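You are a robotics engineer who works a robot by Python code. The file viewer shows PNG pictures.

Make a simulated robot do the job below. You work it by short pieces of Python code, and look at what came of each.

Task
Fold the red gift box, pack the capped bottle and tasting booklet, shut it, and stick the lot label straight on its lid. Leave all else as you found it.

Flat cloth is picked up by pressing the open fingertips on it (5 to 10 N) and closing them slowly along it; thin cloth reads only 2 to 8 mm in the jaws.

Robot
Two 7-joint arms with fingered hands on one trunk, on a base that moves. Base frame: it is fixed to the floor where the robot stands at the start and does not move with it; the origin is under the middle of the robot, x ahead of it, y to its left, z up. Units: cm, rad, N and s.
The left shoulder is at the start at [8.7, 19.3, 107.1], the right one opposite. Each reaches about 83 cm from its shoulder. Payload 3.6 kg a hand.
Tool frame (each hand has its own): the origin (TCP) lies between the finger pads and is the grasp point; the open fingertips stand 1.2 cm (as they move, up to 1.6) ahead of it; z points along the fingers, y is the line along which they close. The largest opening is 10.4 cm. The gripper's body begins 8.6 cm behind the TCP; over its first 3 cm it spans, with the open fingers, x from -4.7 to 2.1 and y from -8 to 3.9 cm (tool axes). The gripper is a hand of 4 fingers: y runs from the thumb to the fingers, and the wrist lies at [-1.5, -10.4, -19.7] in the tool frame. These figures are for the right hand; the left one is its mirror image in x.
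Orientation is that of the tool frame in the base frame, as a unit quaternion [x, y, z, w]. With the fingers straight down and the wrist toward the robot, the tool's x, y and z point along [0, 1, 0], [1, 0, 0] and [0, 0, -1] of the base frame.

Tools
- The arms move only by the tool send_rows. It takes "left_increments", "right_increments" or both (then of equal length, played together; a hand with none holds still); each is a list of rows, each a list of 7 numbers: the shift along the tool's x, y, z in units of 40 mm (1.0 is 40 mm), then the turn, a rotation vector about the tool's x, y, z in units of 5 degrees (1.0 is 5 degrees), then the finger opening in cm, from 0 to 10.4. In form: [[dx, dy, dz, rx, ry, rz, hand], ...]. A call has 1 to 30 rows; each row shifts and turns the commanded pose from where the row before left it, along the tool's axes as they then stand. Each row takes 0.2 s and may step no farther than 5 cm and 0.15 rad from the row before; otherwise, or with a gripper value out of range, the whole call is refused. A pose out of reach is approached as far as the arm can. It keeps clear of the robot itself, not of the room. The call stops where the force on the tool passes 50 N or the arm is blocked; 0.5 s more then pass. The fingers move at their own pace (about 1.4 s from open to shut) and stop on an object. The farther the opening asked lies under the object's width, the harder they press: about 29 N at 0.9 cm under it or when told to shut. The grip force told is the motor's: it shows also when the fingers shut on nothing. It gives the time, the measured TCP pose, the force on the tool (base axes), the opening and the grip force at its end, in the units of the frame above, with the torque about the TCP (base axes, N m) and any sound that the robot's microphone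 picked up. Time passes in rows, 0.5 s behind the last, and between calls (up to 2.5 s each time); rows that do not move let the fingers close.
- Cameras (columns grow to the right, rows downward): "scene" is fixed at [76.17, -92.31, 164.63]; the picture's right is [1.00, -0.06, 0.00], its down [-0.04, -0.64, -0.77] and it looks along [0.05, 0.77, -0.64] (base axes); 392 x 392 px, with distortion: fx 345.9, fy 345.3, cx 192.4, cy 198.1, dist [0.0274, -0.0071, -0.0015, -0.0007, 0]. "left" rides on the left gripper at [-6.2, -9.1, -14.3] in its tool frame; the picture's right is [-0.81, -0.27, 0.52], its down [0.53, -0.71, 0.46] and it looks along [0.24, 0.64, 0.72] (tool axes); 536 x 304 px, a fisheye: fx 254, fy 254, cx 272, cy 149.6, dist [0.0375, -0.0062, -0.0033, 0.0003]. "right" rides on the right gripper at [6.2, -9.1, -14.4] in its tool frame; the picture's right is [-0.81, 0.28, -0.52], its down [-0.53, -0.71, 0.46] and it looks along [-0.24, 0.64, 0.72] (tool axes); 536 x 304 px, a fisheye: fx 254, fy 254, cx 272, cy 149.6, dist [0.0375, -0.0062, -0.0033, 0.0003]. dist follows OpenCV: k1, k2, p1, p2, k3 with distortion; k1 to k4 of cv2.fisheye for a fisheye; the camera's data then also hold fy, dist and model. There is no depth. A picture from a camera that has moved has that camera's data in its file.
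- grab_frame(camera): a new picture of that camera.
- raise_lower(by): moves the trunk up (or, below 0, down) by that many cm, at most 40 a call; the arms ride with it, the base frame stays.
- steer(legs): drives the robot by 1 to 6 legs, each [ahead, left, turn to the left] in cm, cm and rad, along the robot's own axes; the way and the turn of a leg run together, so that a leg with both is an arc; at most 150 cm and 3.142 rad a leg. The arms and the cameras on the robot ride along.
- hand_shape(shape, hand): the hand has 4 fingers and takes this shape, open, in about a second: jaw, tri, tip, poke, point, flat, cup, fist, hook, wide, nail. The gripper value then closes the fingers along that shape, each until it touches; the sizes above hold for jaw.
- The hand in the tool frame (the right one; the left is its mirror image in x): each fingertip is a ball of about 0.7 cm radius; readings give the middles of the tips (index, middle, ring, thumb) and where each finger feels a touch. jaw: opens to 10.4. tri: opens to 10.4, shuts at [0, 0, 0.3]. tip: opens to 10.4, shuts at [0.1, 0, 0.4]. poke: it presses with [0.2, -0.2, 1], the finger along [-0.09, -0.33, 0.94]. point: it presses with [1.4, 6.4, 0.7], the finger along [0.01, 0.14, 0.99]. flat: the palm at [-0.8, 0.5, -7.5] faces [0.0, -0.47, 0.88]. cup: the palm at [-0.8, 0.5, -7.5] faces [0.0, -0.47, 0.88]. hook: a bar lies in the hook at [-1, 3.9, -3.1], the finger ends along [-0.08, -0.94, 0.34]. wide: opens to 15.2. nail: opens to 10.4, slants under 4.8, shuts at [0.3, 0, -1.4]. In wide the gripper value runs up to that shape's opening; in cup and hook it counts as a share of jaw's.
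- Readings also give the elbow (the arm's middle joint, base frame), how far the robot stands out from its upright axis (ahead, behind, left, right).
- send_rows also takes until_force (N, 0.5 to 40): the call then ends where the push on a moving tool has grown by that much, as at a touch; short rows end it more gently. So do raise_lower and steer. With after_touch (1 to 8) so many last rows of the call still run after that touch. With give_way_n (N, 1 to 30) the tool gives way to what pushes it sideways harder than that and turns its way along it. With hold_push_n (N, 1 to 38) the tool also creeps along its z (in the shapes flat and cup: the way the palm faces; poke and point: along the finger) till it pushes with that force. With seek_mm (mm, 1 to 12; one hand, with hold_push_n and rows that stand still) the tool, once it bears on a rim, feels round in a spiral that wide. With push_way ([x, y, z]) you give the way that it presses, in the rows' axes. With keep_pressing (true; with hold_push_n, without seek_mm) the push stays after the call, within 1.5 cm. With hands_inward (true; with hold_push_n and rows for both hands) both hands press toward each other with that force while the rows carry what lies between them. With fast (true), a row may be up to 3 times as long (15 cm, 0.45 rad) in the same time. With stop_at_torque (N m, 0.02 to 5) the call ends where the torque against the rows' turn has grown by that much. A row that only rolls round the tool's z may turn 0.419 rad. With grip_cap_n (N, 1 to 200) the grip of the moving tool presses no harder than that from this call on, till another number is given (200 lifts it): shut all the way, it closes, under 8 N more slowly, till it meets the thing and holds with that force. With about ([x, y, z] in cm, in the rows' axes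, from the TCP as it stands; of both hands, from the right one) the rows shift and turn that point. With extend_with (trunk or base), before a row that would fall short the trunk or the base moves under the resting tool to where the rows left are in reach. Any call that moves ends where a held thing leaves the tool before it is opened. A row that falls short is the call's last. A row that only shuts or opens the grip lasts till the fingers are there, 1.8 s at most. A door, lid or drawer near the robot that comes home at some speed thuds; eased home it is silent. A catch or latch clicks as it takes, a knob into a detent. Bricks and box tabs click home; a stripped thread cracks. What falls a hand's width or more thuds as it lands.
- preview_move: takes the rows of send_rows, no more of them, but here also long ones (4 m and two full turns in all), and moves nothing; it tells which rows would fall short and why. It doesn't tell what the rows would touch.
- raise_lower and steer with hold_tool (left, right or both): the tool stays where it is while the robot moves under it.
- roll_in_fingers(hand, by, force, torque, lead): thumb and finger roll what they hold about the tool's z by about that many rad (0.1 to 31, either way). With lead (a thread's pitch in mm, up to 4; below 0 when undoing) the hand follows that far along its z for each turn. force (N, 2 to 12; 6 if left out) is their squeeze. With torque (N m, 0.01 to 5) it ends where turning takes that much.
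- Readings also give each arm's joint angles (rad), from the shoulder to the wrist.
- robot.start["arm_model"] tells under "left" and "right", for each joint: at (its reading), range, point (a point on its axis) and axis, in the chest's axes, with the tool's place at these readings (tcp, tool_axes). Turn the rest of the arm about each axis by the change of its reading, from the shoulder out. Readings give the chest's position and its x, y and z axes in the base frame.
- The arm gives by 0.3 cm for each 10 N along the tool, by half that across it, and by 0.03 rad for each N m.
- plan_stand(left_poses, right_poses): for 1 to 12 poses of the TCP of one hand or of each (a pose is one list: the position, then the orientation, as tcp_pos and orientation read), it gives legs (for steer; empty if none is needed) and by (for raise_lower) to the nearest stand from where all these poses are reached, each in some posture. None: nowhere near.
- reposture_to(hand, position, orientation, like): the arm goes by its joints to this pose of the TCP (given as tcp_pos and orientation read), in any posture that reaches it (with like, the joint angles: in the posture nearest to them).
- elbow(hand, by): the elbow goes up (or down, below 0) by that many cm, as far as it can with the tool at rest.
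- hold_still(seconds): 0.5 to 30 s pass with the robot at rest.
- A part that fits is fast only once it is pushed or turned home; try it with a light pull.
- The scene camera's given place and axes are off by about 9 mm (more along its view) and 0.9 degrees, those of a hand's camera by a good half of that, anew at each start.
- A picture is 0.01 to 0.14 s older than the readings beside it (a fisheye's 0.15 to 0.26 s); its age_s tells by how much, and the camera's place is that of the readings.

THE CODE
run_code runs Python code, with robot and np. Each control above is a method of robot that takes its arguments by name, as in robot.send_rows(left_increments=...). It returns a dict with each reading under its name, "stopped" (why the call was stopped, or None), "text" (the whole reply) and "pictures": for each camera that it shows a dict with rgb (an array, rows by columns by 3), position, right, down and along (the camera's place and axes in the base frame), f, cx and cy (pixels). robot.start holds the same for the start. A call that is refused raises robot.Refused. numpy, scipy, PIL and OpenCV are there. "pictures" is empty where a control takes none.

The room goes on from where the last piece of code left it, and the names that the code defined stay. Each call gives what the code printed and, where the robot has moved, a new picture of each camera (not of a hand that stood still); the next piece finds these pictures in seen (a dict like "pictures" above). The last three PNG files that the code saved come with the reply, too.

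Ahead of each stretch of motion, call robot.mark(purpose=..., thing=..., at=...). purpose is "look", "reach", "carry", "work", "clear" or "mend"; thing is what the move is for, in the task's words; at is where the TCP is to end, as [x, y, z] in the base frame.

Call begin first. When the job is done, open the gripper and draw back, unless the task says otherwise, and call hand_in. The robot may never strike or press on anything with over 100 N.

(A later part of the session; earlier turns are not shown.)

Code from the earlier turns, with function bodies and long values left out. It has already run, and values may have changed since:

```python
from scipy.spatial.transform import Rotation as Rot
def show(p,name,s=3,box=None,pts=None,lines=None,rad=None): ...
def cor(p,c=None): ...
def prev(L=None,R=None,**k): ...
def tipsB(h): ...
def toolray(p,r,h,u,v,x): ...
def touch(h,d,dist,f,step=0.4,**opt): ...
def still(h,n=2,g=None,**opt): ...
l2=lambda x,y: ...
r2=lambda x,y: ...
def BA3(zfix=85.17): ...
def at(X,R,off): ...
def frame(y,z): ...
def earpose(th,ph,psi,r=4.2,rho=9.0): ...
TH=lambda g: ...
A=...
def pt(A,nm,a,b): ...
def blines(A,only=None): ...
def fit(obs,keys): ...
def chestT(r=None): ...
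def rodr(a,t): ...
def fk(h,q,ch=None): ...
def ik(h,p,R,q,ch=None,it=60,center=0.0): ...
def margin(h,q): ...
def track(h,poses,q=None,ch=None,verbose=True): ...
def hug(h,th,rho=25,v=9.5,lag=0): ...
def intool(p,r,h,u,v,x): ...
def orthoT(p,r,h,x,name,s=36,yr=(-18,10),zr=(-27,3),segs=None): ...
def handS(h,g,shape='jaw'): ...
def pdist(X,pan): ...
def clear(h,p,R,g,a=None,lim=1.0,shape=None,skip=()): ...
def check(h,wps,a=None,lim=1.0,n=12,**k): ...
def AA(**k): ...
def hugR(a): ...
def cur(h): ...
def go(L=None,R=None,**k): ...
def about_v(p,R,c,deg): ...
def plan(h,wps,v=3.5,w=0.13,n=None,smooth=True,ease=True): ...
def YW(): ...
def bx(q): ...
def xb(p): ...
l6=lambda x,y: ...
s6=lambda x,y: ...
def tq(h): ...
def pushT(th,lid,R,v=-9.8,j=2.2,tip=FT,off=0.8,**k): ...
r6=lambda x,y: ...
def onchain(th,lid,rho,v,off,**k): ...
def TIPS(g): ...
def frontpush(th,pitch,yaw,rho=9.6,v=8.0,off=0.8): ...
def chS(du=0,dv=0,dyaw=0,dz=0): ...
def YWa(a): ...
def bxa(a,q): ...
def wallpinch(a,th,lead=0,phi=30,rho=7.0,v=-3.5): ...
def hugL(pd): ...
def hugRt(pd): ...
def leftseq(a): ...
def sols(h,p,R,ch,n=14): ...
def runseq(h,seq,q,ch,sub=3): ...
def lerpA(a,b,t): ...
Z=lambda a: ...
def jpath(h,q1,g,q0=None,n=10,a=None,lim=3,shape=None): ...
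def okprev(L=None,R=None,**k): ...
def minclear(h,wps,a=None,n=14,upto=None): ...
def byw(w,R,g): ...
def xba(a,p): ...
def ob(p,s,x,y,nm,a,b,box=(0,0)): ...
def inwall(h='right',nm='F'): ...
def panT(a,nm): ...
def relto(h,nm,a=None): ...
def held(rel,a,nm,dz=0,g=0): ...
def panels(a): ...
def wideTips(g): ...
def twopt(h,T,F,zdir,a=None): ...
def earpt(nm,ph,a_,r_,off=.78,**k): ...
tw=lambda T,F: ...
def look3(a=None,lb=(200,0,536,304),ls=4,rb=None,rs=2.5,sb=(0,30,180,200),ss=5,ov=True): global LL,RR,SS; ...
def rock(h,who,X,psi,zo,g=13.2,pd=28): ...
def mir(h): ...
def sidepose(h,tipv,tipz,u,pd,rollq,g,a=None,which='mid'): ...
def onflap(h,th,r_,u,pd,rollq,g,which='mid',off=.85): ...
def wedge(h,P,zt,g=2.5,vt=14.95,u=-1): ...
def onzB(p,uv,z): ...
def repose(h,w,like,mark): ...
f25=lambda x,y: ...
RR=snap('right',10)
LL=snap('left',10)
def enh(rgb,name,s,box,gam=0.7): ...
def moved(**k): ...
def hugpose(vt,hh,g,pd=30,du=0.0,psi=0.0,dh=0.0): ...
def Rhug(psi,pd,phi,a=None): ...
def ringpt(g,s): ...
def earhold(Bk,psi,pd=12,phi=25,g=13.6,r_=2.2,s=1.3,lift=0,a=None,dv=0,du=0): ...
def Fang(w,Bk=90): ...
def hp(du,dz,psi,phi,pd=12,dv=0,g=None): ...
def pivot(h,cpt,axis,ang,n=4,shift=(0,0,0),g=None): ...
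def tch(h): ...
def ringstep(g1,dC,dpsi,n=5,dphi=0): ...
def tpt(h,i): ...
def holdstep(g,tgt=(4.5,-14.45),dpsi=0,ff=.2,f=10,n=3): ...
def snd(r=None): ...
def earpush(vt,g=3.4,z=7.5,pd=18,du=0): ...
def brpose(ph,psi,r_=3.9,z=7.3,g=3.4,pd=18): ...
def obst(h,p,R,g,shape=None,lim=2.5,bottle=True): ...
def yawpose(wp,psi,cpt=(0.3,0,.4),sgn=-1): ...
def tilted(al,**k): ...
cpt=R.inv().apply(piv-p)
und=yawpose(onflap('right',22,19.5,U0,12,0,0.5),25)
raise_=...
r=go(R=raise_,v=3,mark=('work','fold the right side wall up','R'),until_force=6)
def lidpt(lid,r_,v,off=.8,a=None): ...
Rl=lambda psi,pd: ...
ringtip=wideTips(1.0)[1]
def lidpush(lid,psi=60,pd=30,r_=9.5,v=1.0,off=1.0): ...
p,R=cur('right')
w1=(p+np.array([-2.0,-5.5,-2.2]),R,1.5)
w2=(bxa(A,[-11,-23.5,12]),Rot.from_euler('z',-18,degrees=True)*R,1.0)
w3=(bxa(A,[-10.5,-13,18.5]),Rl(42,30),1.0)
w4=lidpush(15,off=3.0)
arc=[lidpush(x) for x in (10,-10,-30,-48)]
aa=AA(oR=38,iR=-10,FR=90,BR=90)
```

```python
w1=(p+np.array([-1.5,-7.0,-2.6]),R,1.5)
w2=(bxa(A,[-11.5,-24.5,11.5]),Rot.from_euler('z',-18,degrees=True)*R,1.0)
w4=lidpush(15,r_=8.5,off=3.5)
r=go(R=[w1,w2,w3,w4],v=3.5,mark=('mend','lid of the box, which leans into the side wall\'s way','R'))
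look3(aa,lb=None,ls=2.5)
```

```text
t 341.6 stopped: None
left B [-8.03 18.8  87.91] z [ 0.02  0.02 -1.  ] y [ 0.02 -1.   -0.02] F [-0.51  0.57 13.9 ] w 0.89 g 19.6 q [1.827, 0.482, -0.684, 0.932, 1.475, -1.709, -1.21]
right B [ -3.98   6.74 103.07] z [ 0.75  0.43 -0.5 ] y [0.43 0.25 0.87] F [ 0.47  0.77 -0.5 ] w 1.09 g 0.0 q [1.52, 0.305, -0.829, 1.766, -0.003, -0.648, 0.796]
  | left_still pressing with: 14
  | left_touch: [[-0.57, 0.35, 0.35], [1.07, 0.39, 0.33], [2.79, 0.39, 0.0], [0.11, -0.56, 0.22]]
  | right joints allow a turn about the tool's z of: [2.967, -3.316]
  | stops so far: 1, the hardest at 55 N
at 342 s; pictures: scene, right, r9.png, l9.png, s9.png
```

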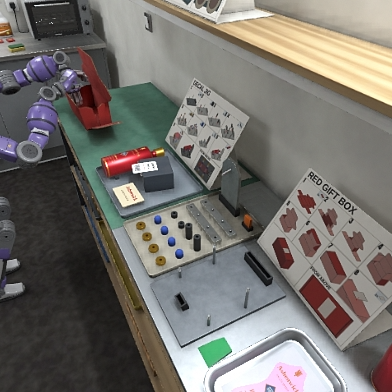

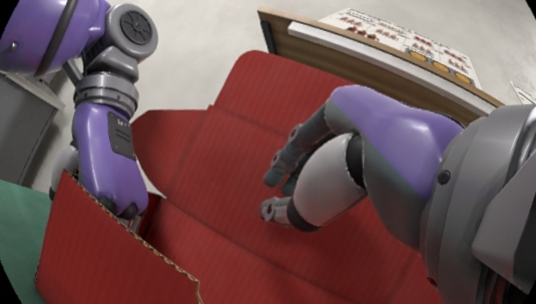

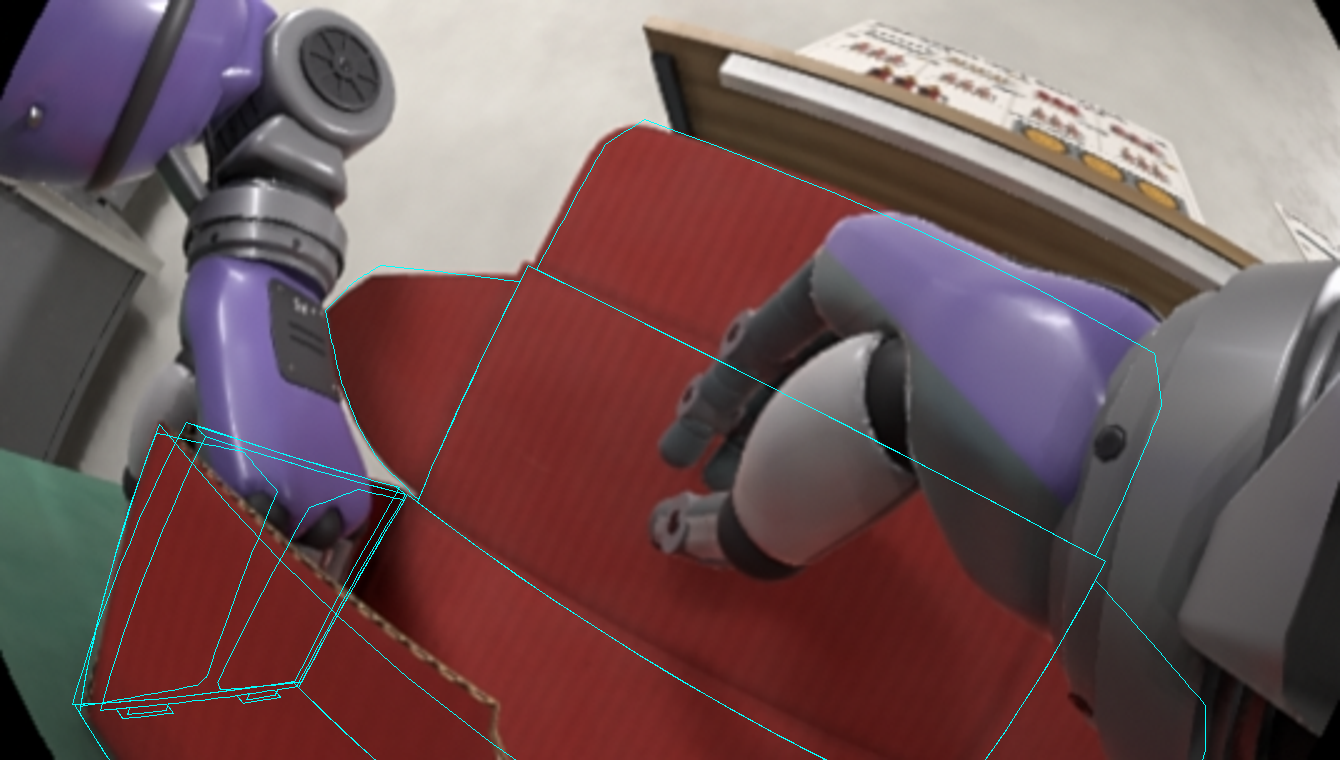

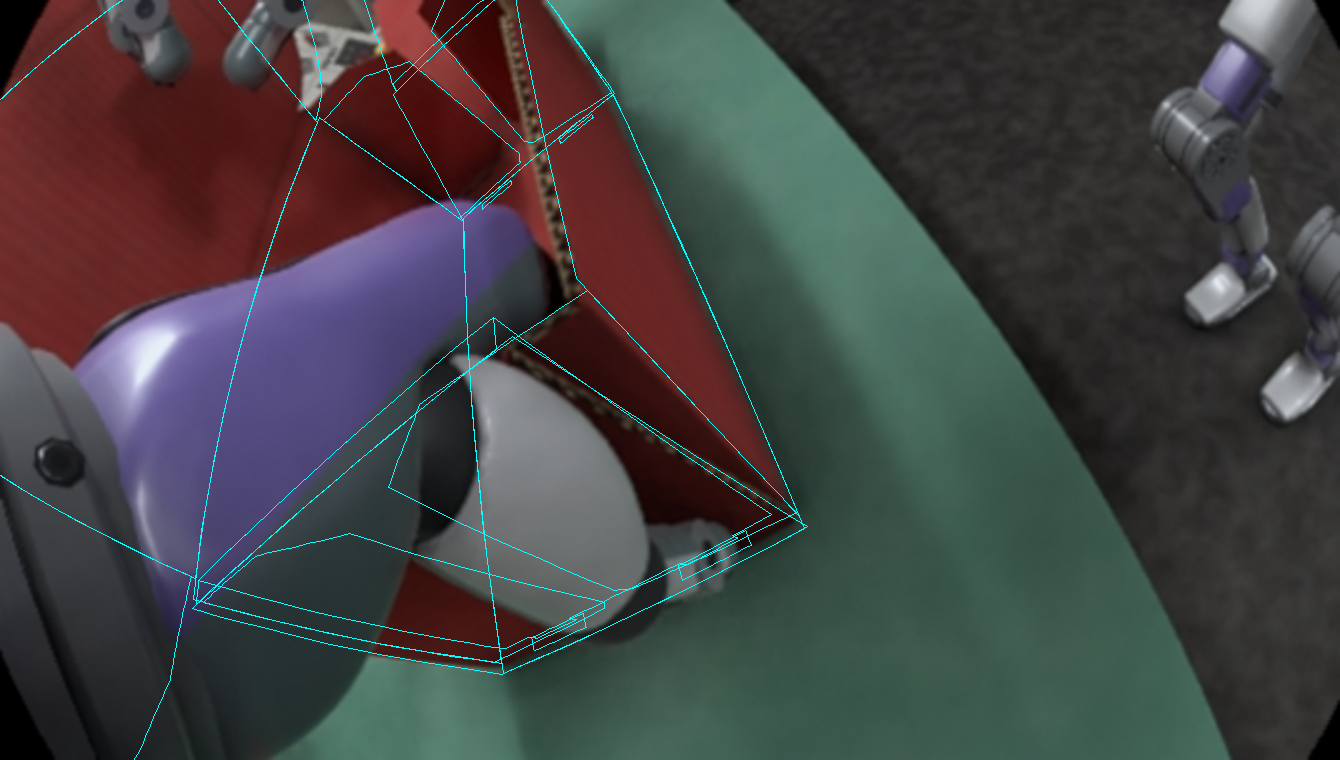

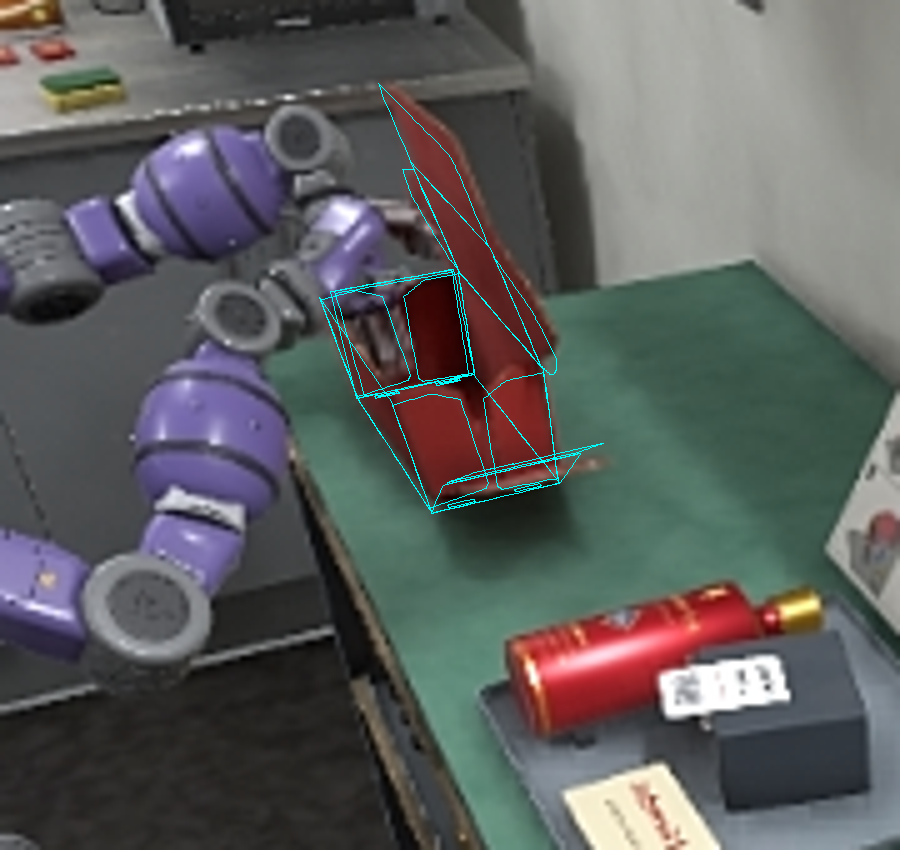

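```python
aT=tilted(3.5)
def lidpush(lid,psi=60,pd=30,r_=8.5,v=1.0,off=1.0,a=None): R=Rl(psi,pd); return (at(lidpt(lid,r_,v,off,a),R,ringtip),R,1.0)
arc=[lidpush(x,a=aT) for x in (10,-10,-30,-48)]
r=go(R=arc,v=2.5,tail=3,mark=('work','push the lid of the box back','R'),until_force=8)
print(tch('right'))
look3(tilted(3.5,lid=-48,oR=28),lb=None,ls=2.5)
```

```text
t 347.4 stopped: None
left B [-8.04 18.68 88.06] z [ 0.02  0.03 -1.  ] y [ 0.02 -1.   -0.03] F [ 1.63 -2.42 12.6 ] w 0.89 g 18.7 q [1.831, 0.478, -0.691, 0.93, 1.47, -1.709, -1.204]
right B [  7.46   7.7  102.85] z [ 0.76  0.43 -0.49] y [0.43 0.25 0.87] F [-3.33  0.68  1.8 ] w 1.11 g 0.1 q [1.73, 0.129, -0.857, 1.131, 0.089, -0.272, 0.73]
  | left_mean force: [2.88, -1.37, 12.71]
  | left_still pressing with: 14
  | left_touch: [[-0.53, 0.39, 0.24], [1.06, 0.38, 0.34], [2.72, 0.38, 0.01], [0.09, -0.51, 0.25]]
  | right_mean force: [-3.62, -0.54, 1.6]
  | right_touch: [-, -, [-3.09, 1.21, 0.8], -]
  | right joints allow a turn about the tool's z of: [1.92, -1.222]
  | stops so far: 1, the hardest at 55 N
right touch [13.89  0.56 18.33]
[[11.83, 3.6, 18.58], [12.53, 2.1, 18.47], [13.17, 0.54, 18.88], [10.87, 2.38, 16.33]]
None
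at 347 s; pictures: scene, right, r9.png, l9.png, s9.png
```

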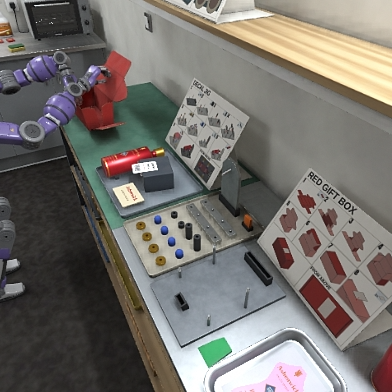

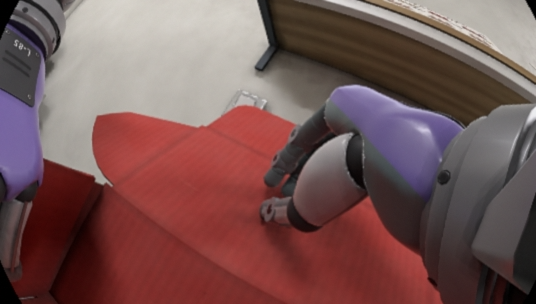

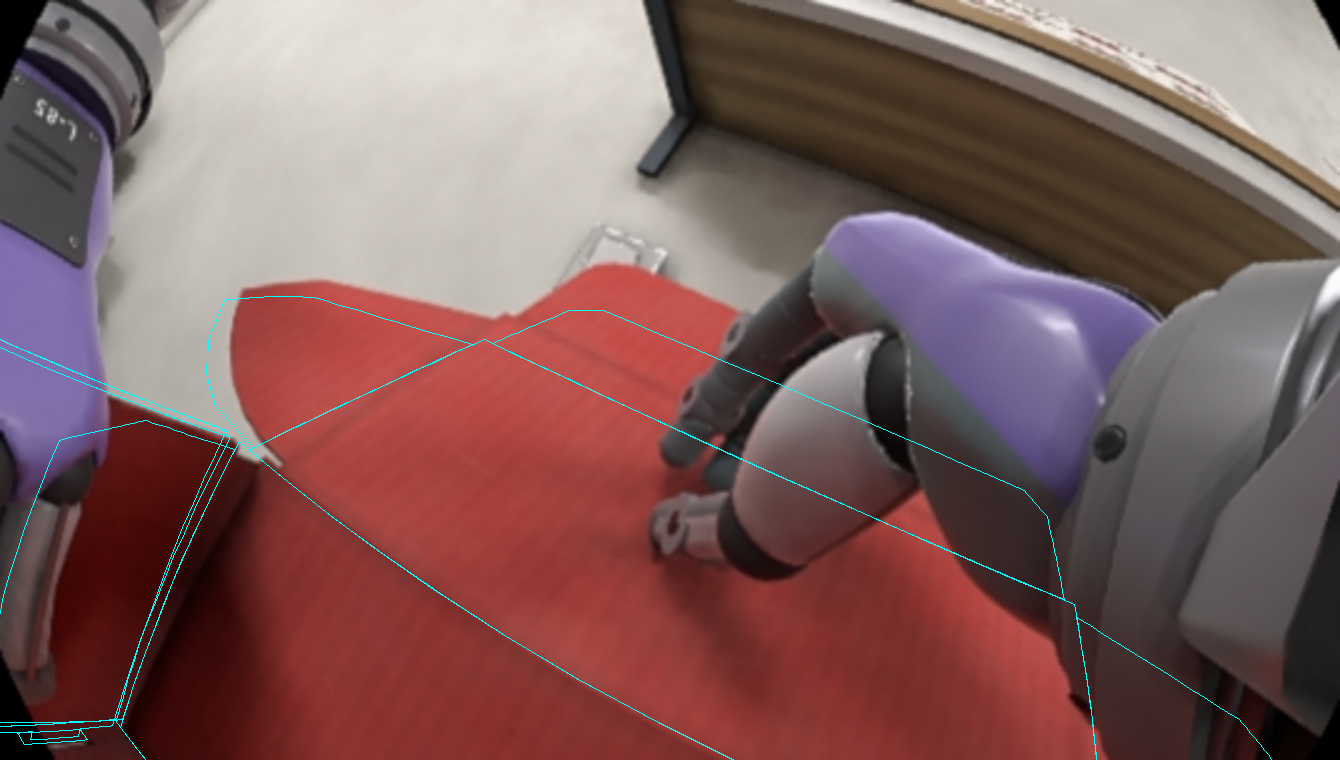

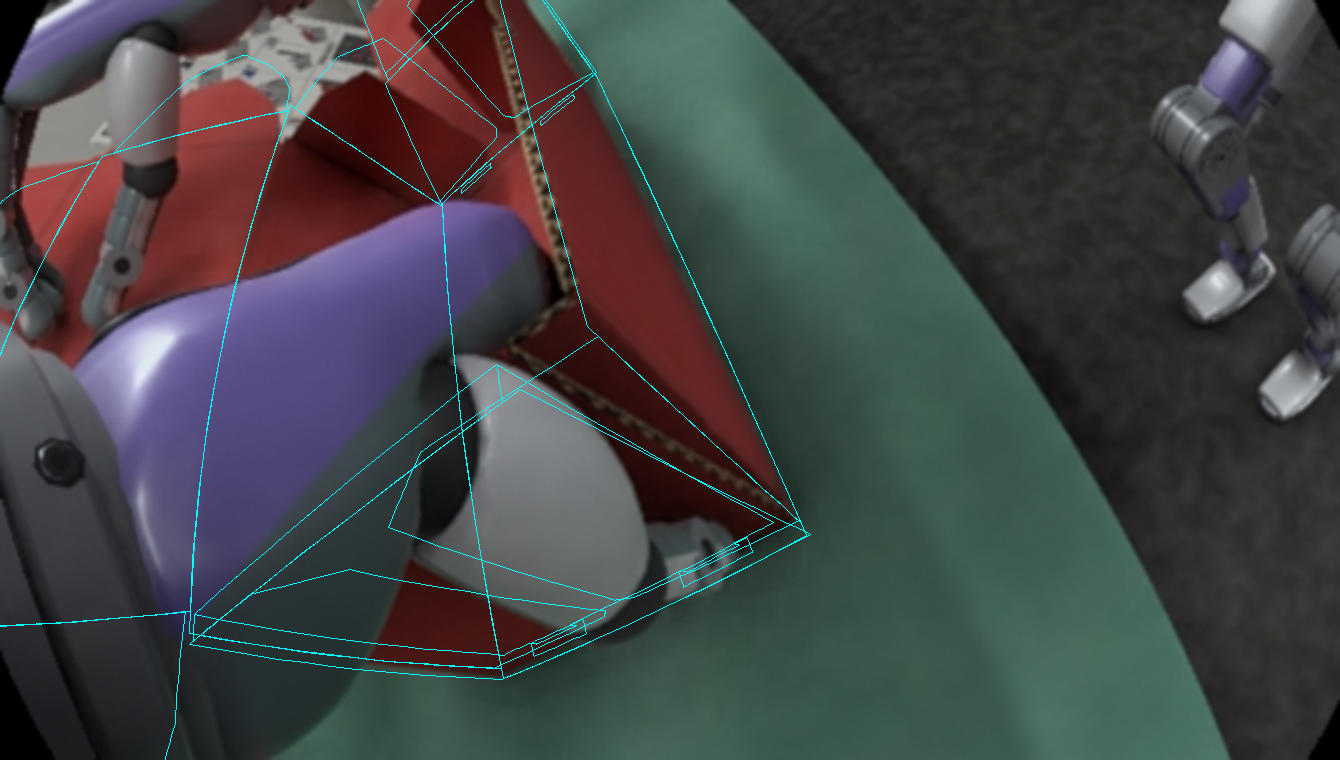

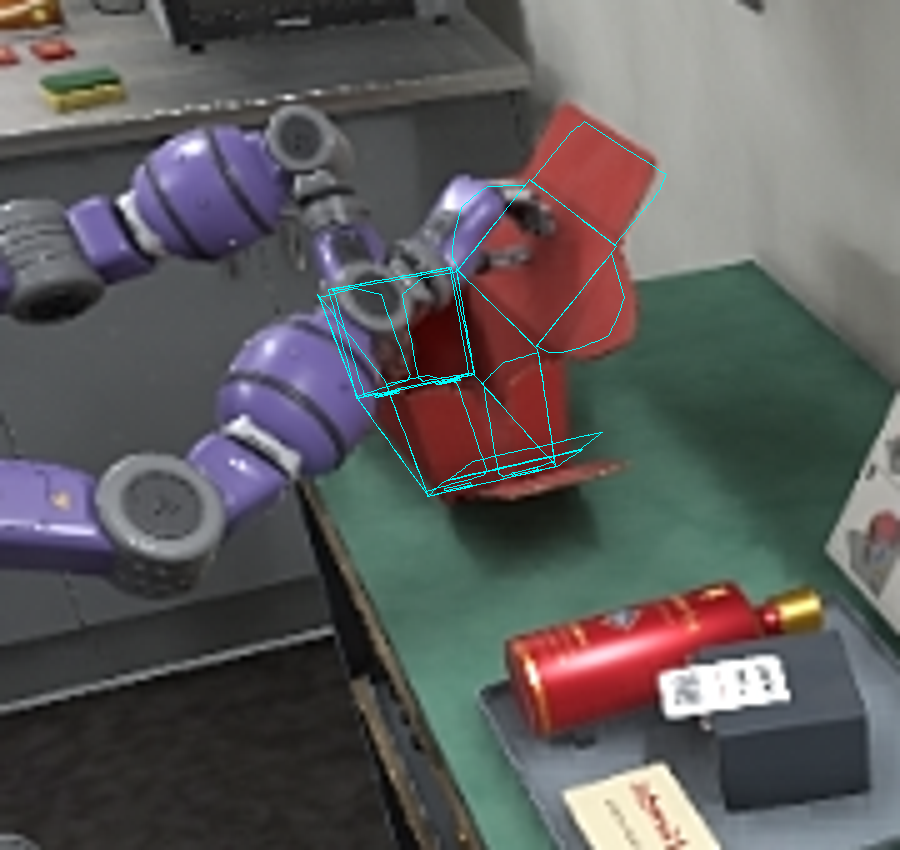

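```python
w3b=(bxa(A,[-10.5,-13,18.5]),Rl(42,30),1.0)
r=go(R=[(*lidpush(-10,a=aT),2),lidpush(15,off=3.5),w3b],v=3.5,mark=('reach','right side flap of the box','R'))
look3(tilted(2,lid=0,oR=28),lb=None,ls=2.5)
```

```text
t 350.1 stopped: None
left B [-7.91 18.73 88.03] z [ 0.02  0.02 -1.  ] y [ 0.02 -1.   -0.02] F [ 0.18  0.14 12.6 ] w 0.89 g 19.0 q [1.829, 0.482, -0.684, 0.93, 1.475, -1.709, -1.208]
right B [-14.39  -7.71 103.42] z [ 0.59  0.64 -0.49] y [0.34 0.36 0.87] F [ 0.16  0.59 -0.1 ] w 1.15 g 0.0 q [1.562, 1.077, -0.951, 2.089, 0.592, -0.096, 0.77]
  | left_still pressing with: 14
  | left_touch: [[-0.58, 0.36, 0.33], [1.04, 0.41, 0.25], [2.76, 0.39, 0.03], [0.08, -0.54, 0.17]]
  | right joints allow a turn about the tool's z of: [1.92, -5.061]
  | stops so far: 1, the hardest at 55 N
at 350 s; pictures: scene, right, r9.png, l9.png, s9.png
```

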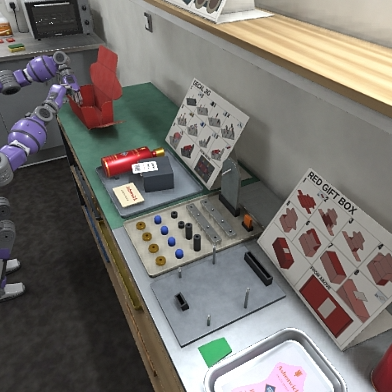

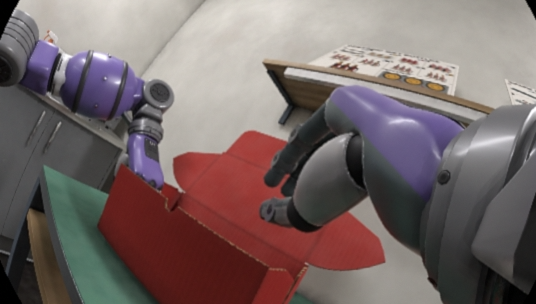

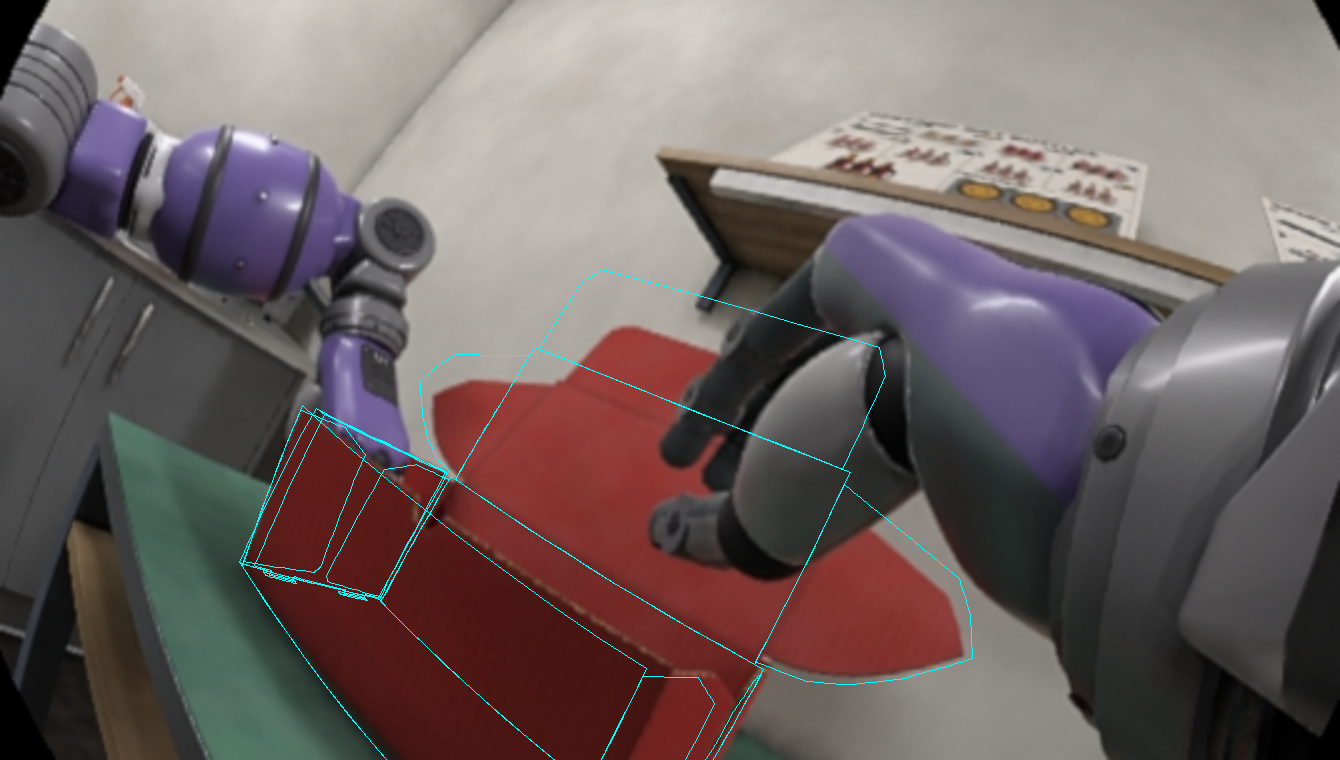

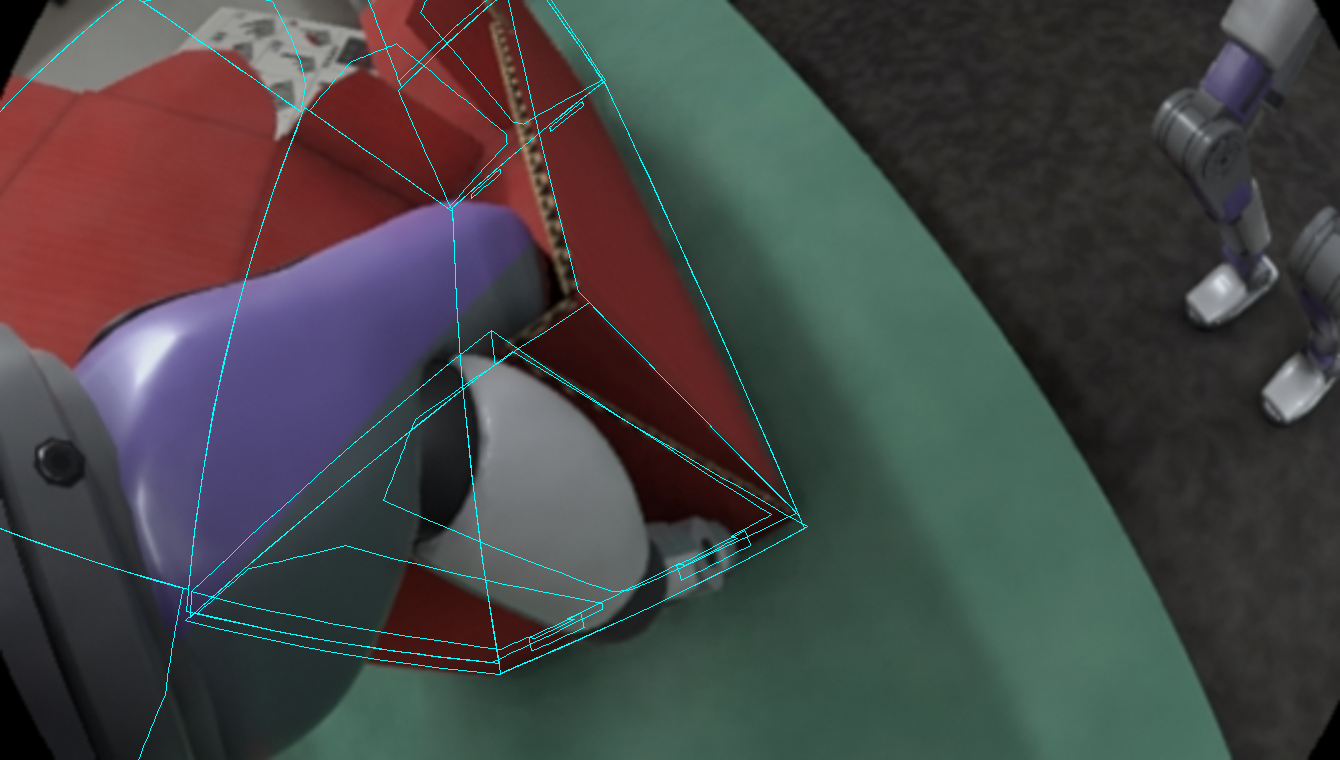

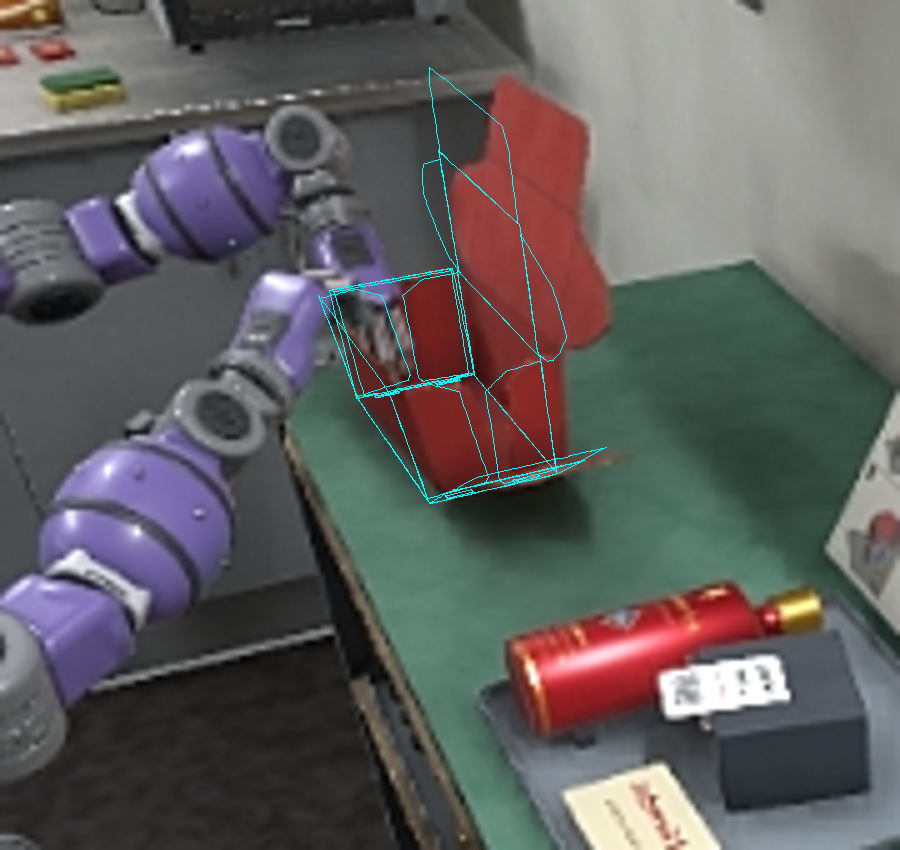

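```python
show(cor(SS),'s9.png',s=10,box=(55,35,145,145)); show(cor(LL),'l9.png',s=4,box=(0,0,340,280)); show(cor(RR),'r9.png',s=4,box=(80,110,400,304))
```

```text
at 350 s; pictures: s9.png, l9.png, r9.png
```

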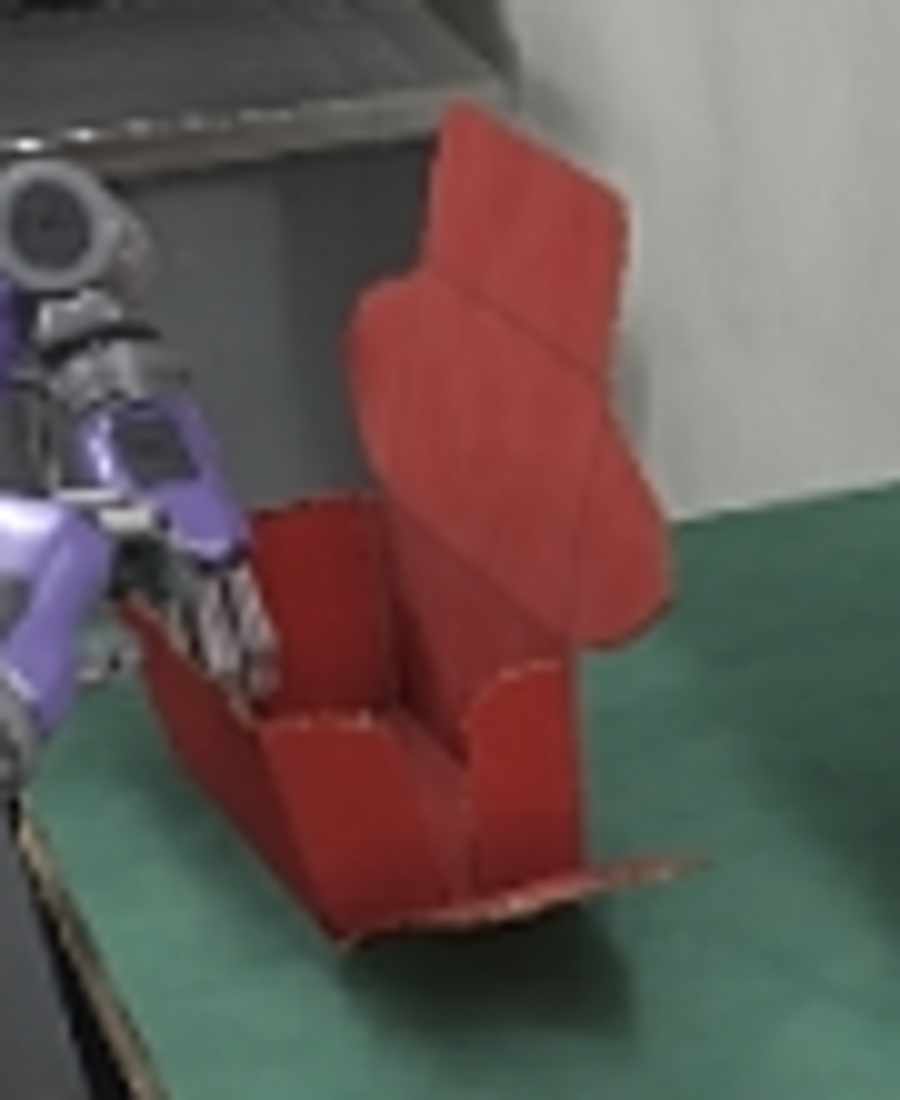

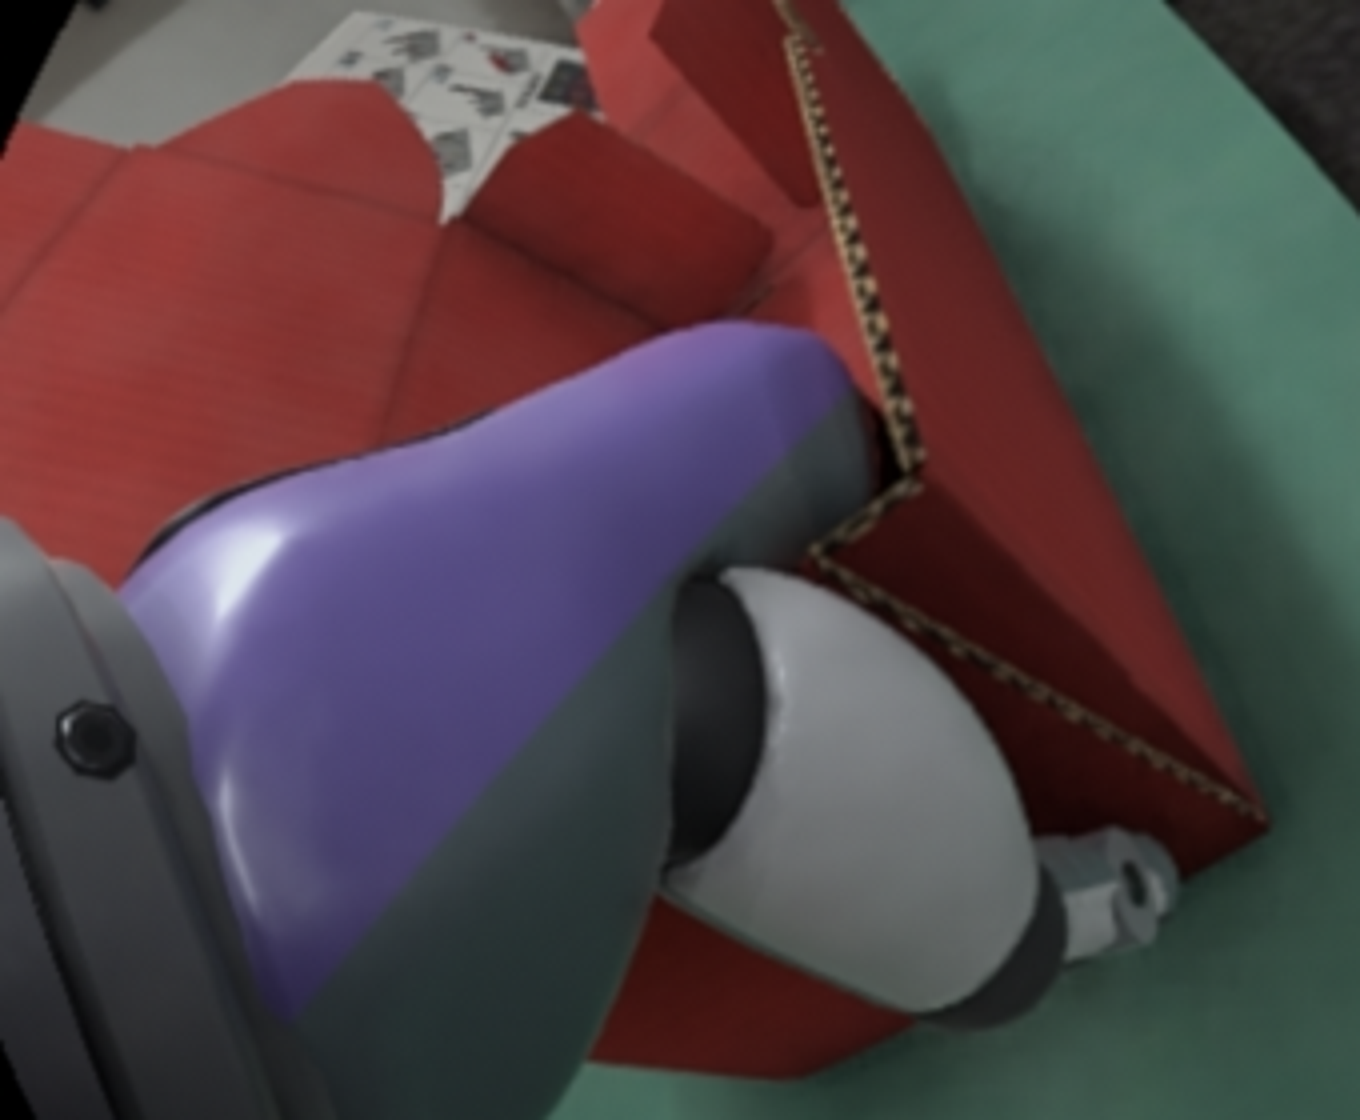

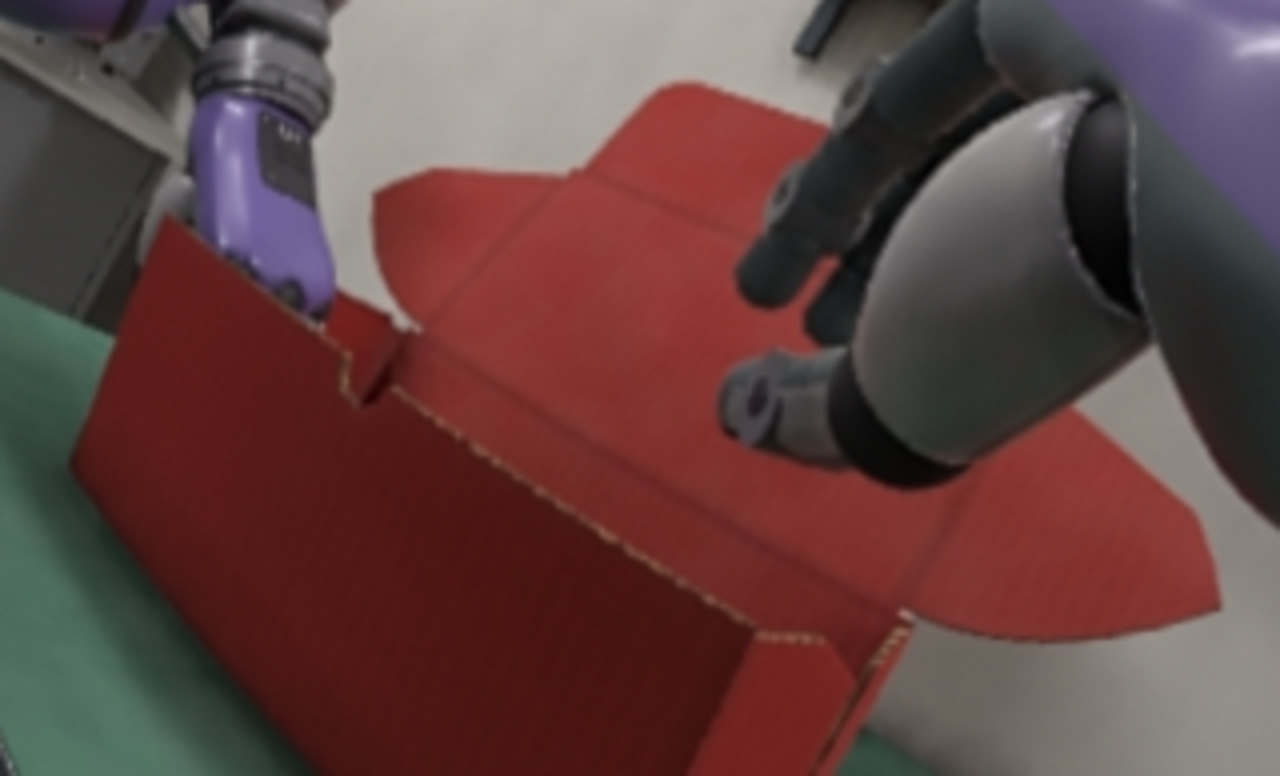

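```python
bs,bl,br=(55,35),(0,0),(80,110)
obs=[ob(RR,4,168,213,'F',13.8,11.35,br),ob(RR,4,72,465,'F',14.1,0,br),ob(RR,4,757,632,'F',-13.8,11.35,br),ob(RR,4,905,615,'B',-13.6,11.35,br),ob(RR,4,572,172,'lid',13.18,11.9,br),ob(RR,4,1220,607,'dR',5.15,10.25,br),ob(RR,4,375,193,'dL',5.15,10.25,br),ob(RR,4,420,332,'lid',13.18,0,br),
ob(LL,4,1267,826,'base',14.3,-6.3),ob(LL,4,800,1078,'base',14.3,6.3),ob(LL,4,915,475,'F',13.6,11.35),ob(LL,4,443,222,'lid',-13.18,0),ob(LL,4,138,148,'lid',-13.18,11.9),ob(LL,4,578,112,'BR',9.55,5.9),ob(LL,4,652,35,'FR',9.55,5.9),ob(LL,4,928,128,'F',-13.8,0),
ob(SS,10,340,945,'F',-14.0,0,bs),ob(SS,10,262,728,'F',-13.8,11.35,bs),ob(SS,10,572,645,'B',-13.6,11.35,bs),ob(SS,10,607,378,'lid',-13.18,11.9,bs),ob(SS,10,424,270,'lid',13.18,11.9,bs),ob(SS,10,712,862,'iR',5.55,11.05,bs),ob(SS,10,462,915,'iR',-5.55,11.05,bs)]
A.update(lid=-18,oR=28,FR=88,BR=88)
fit(obs,['du','dv','yaw','roll','dz','F','Bk','lid','oR','FR','BR'])
look3(A,lb=None,ls=2.5)
```

```text
{'du': -2.97, 'dv': 4.95, 'yaw': 1.63, 'roll': -3.27, 'dz': 0.5, 'F': 83.53, 'Bk': 83.63, 'lid': -14.97, 'oR': 23.88, 'FR': 75.29, 'BR': 92.74} res [ 0.3  2.3  0.2  3.1 -0.3 -1.6  1.5  1.  -0.3  0.5  0.6 -0.  -1.3  1.9 -0.4  1.6  2.5  2.5  0.2  2.  -0.6 -2.1  0.2  0.  -0.9 -0.7  0.2  0.1 -2.3
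 -0.5  1.5  4.6 -0.1  0.2 -0.7 -0.8 -0.1  0.4  0.8  0.8  0.3 -1.2  0.4 -0.6  0.1  0.4]
at 350 s; pictures: r9.png, l9.png, s9.png
```

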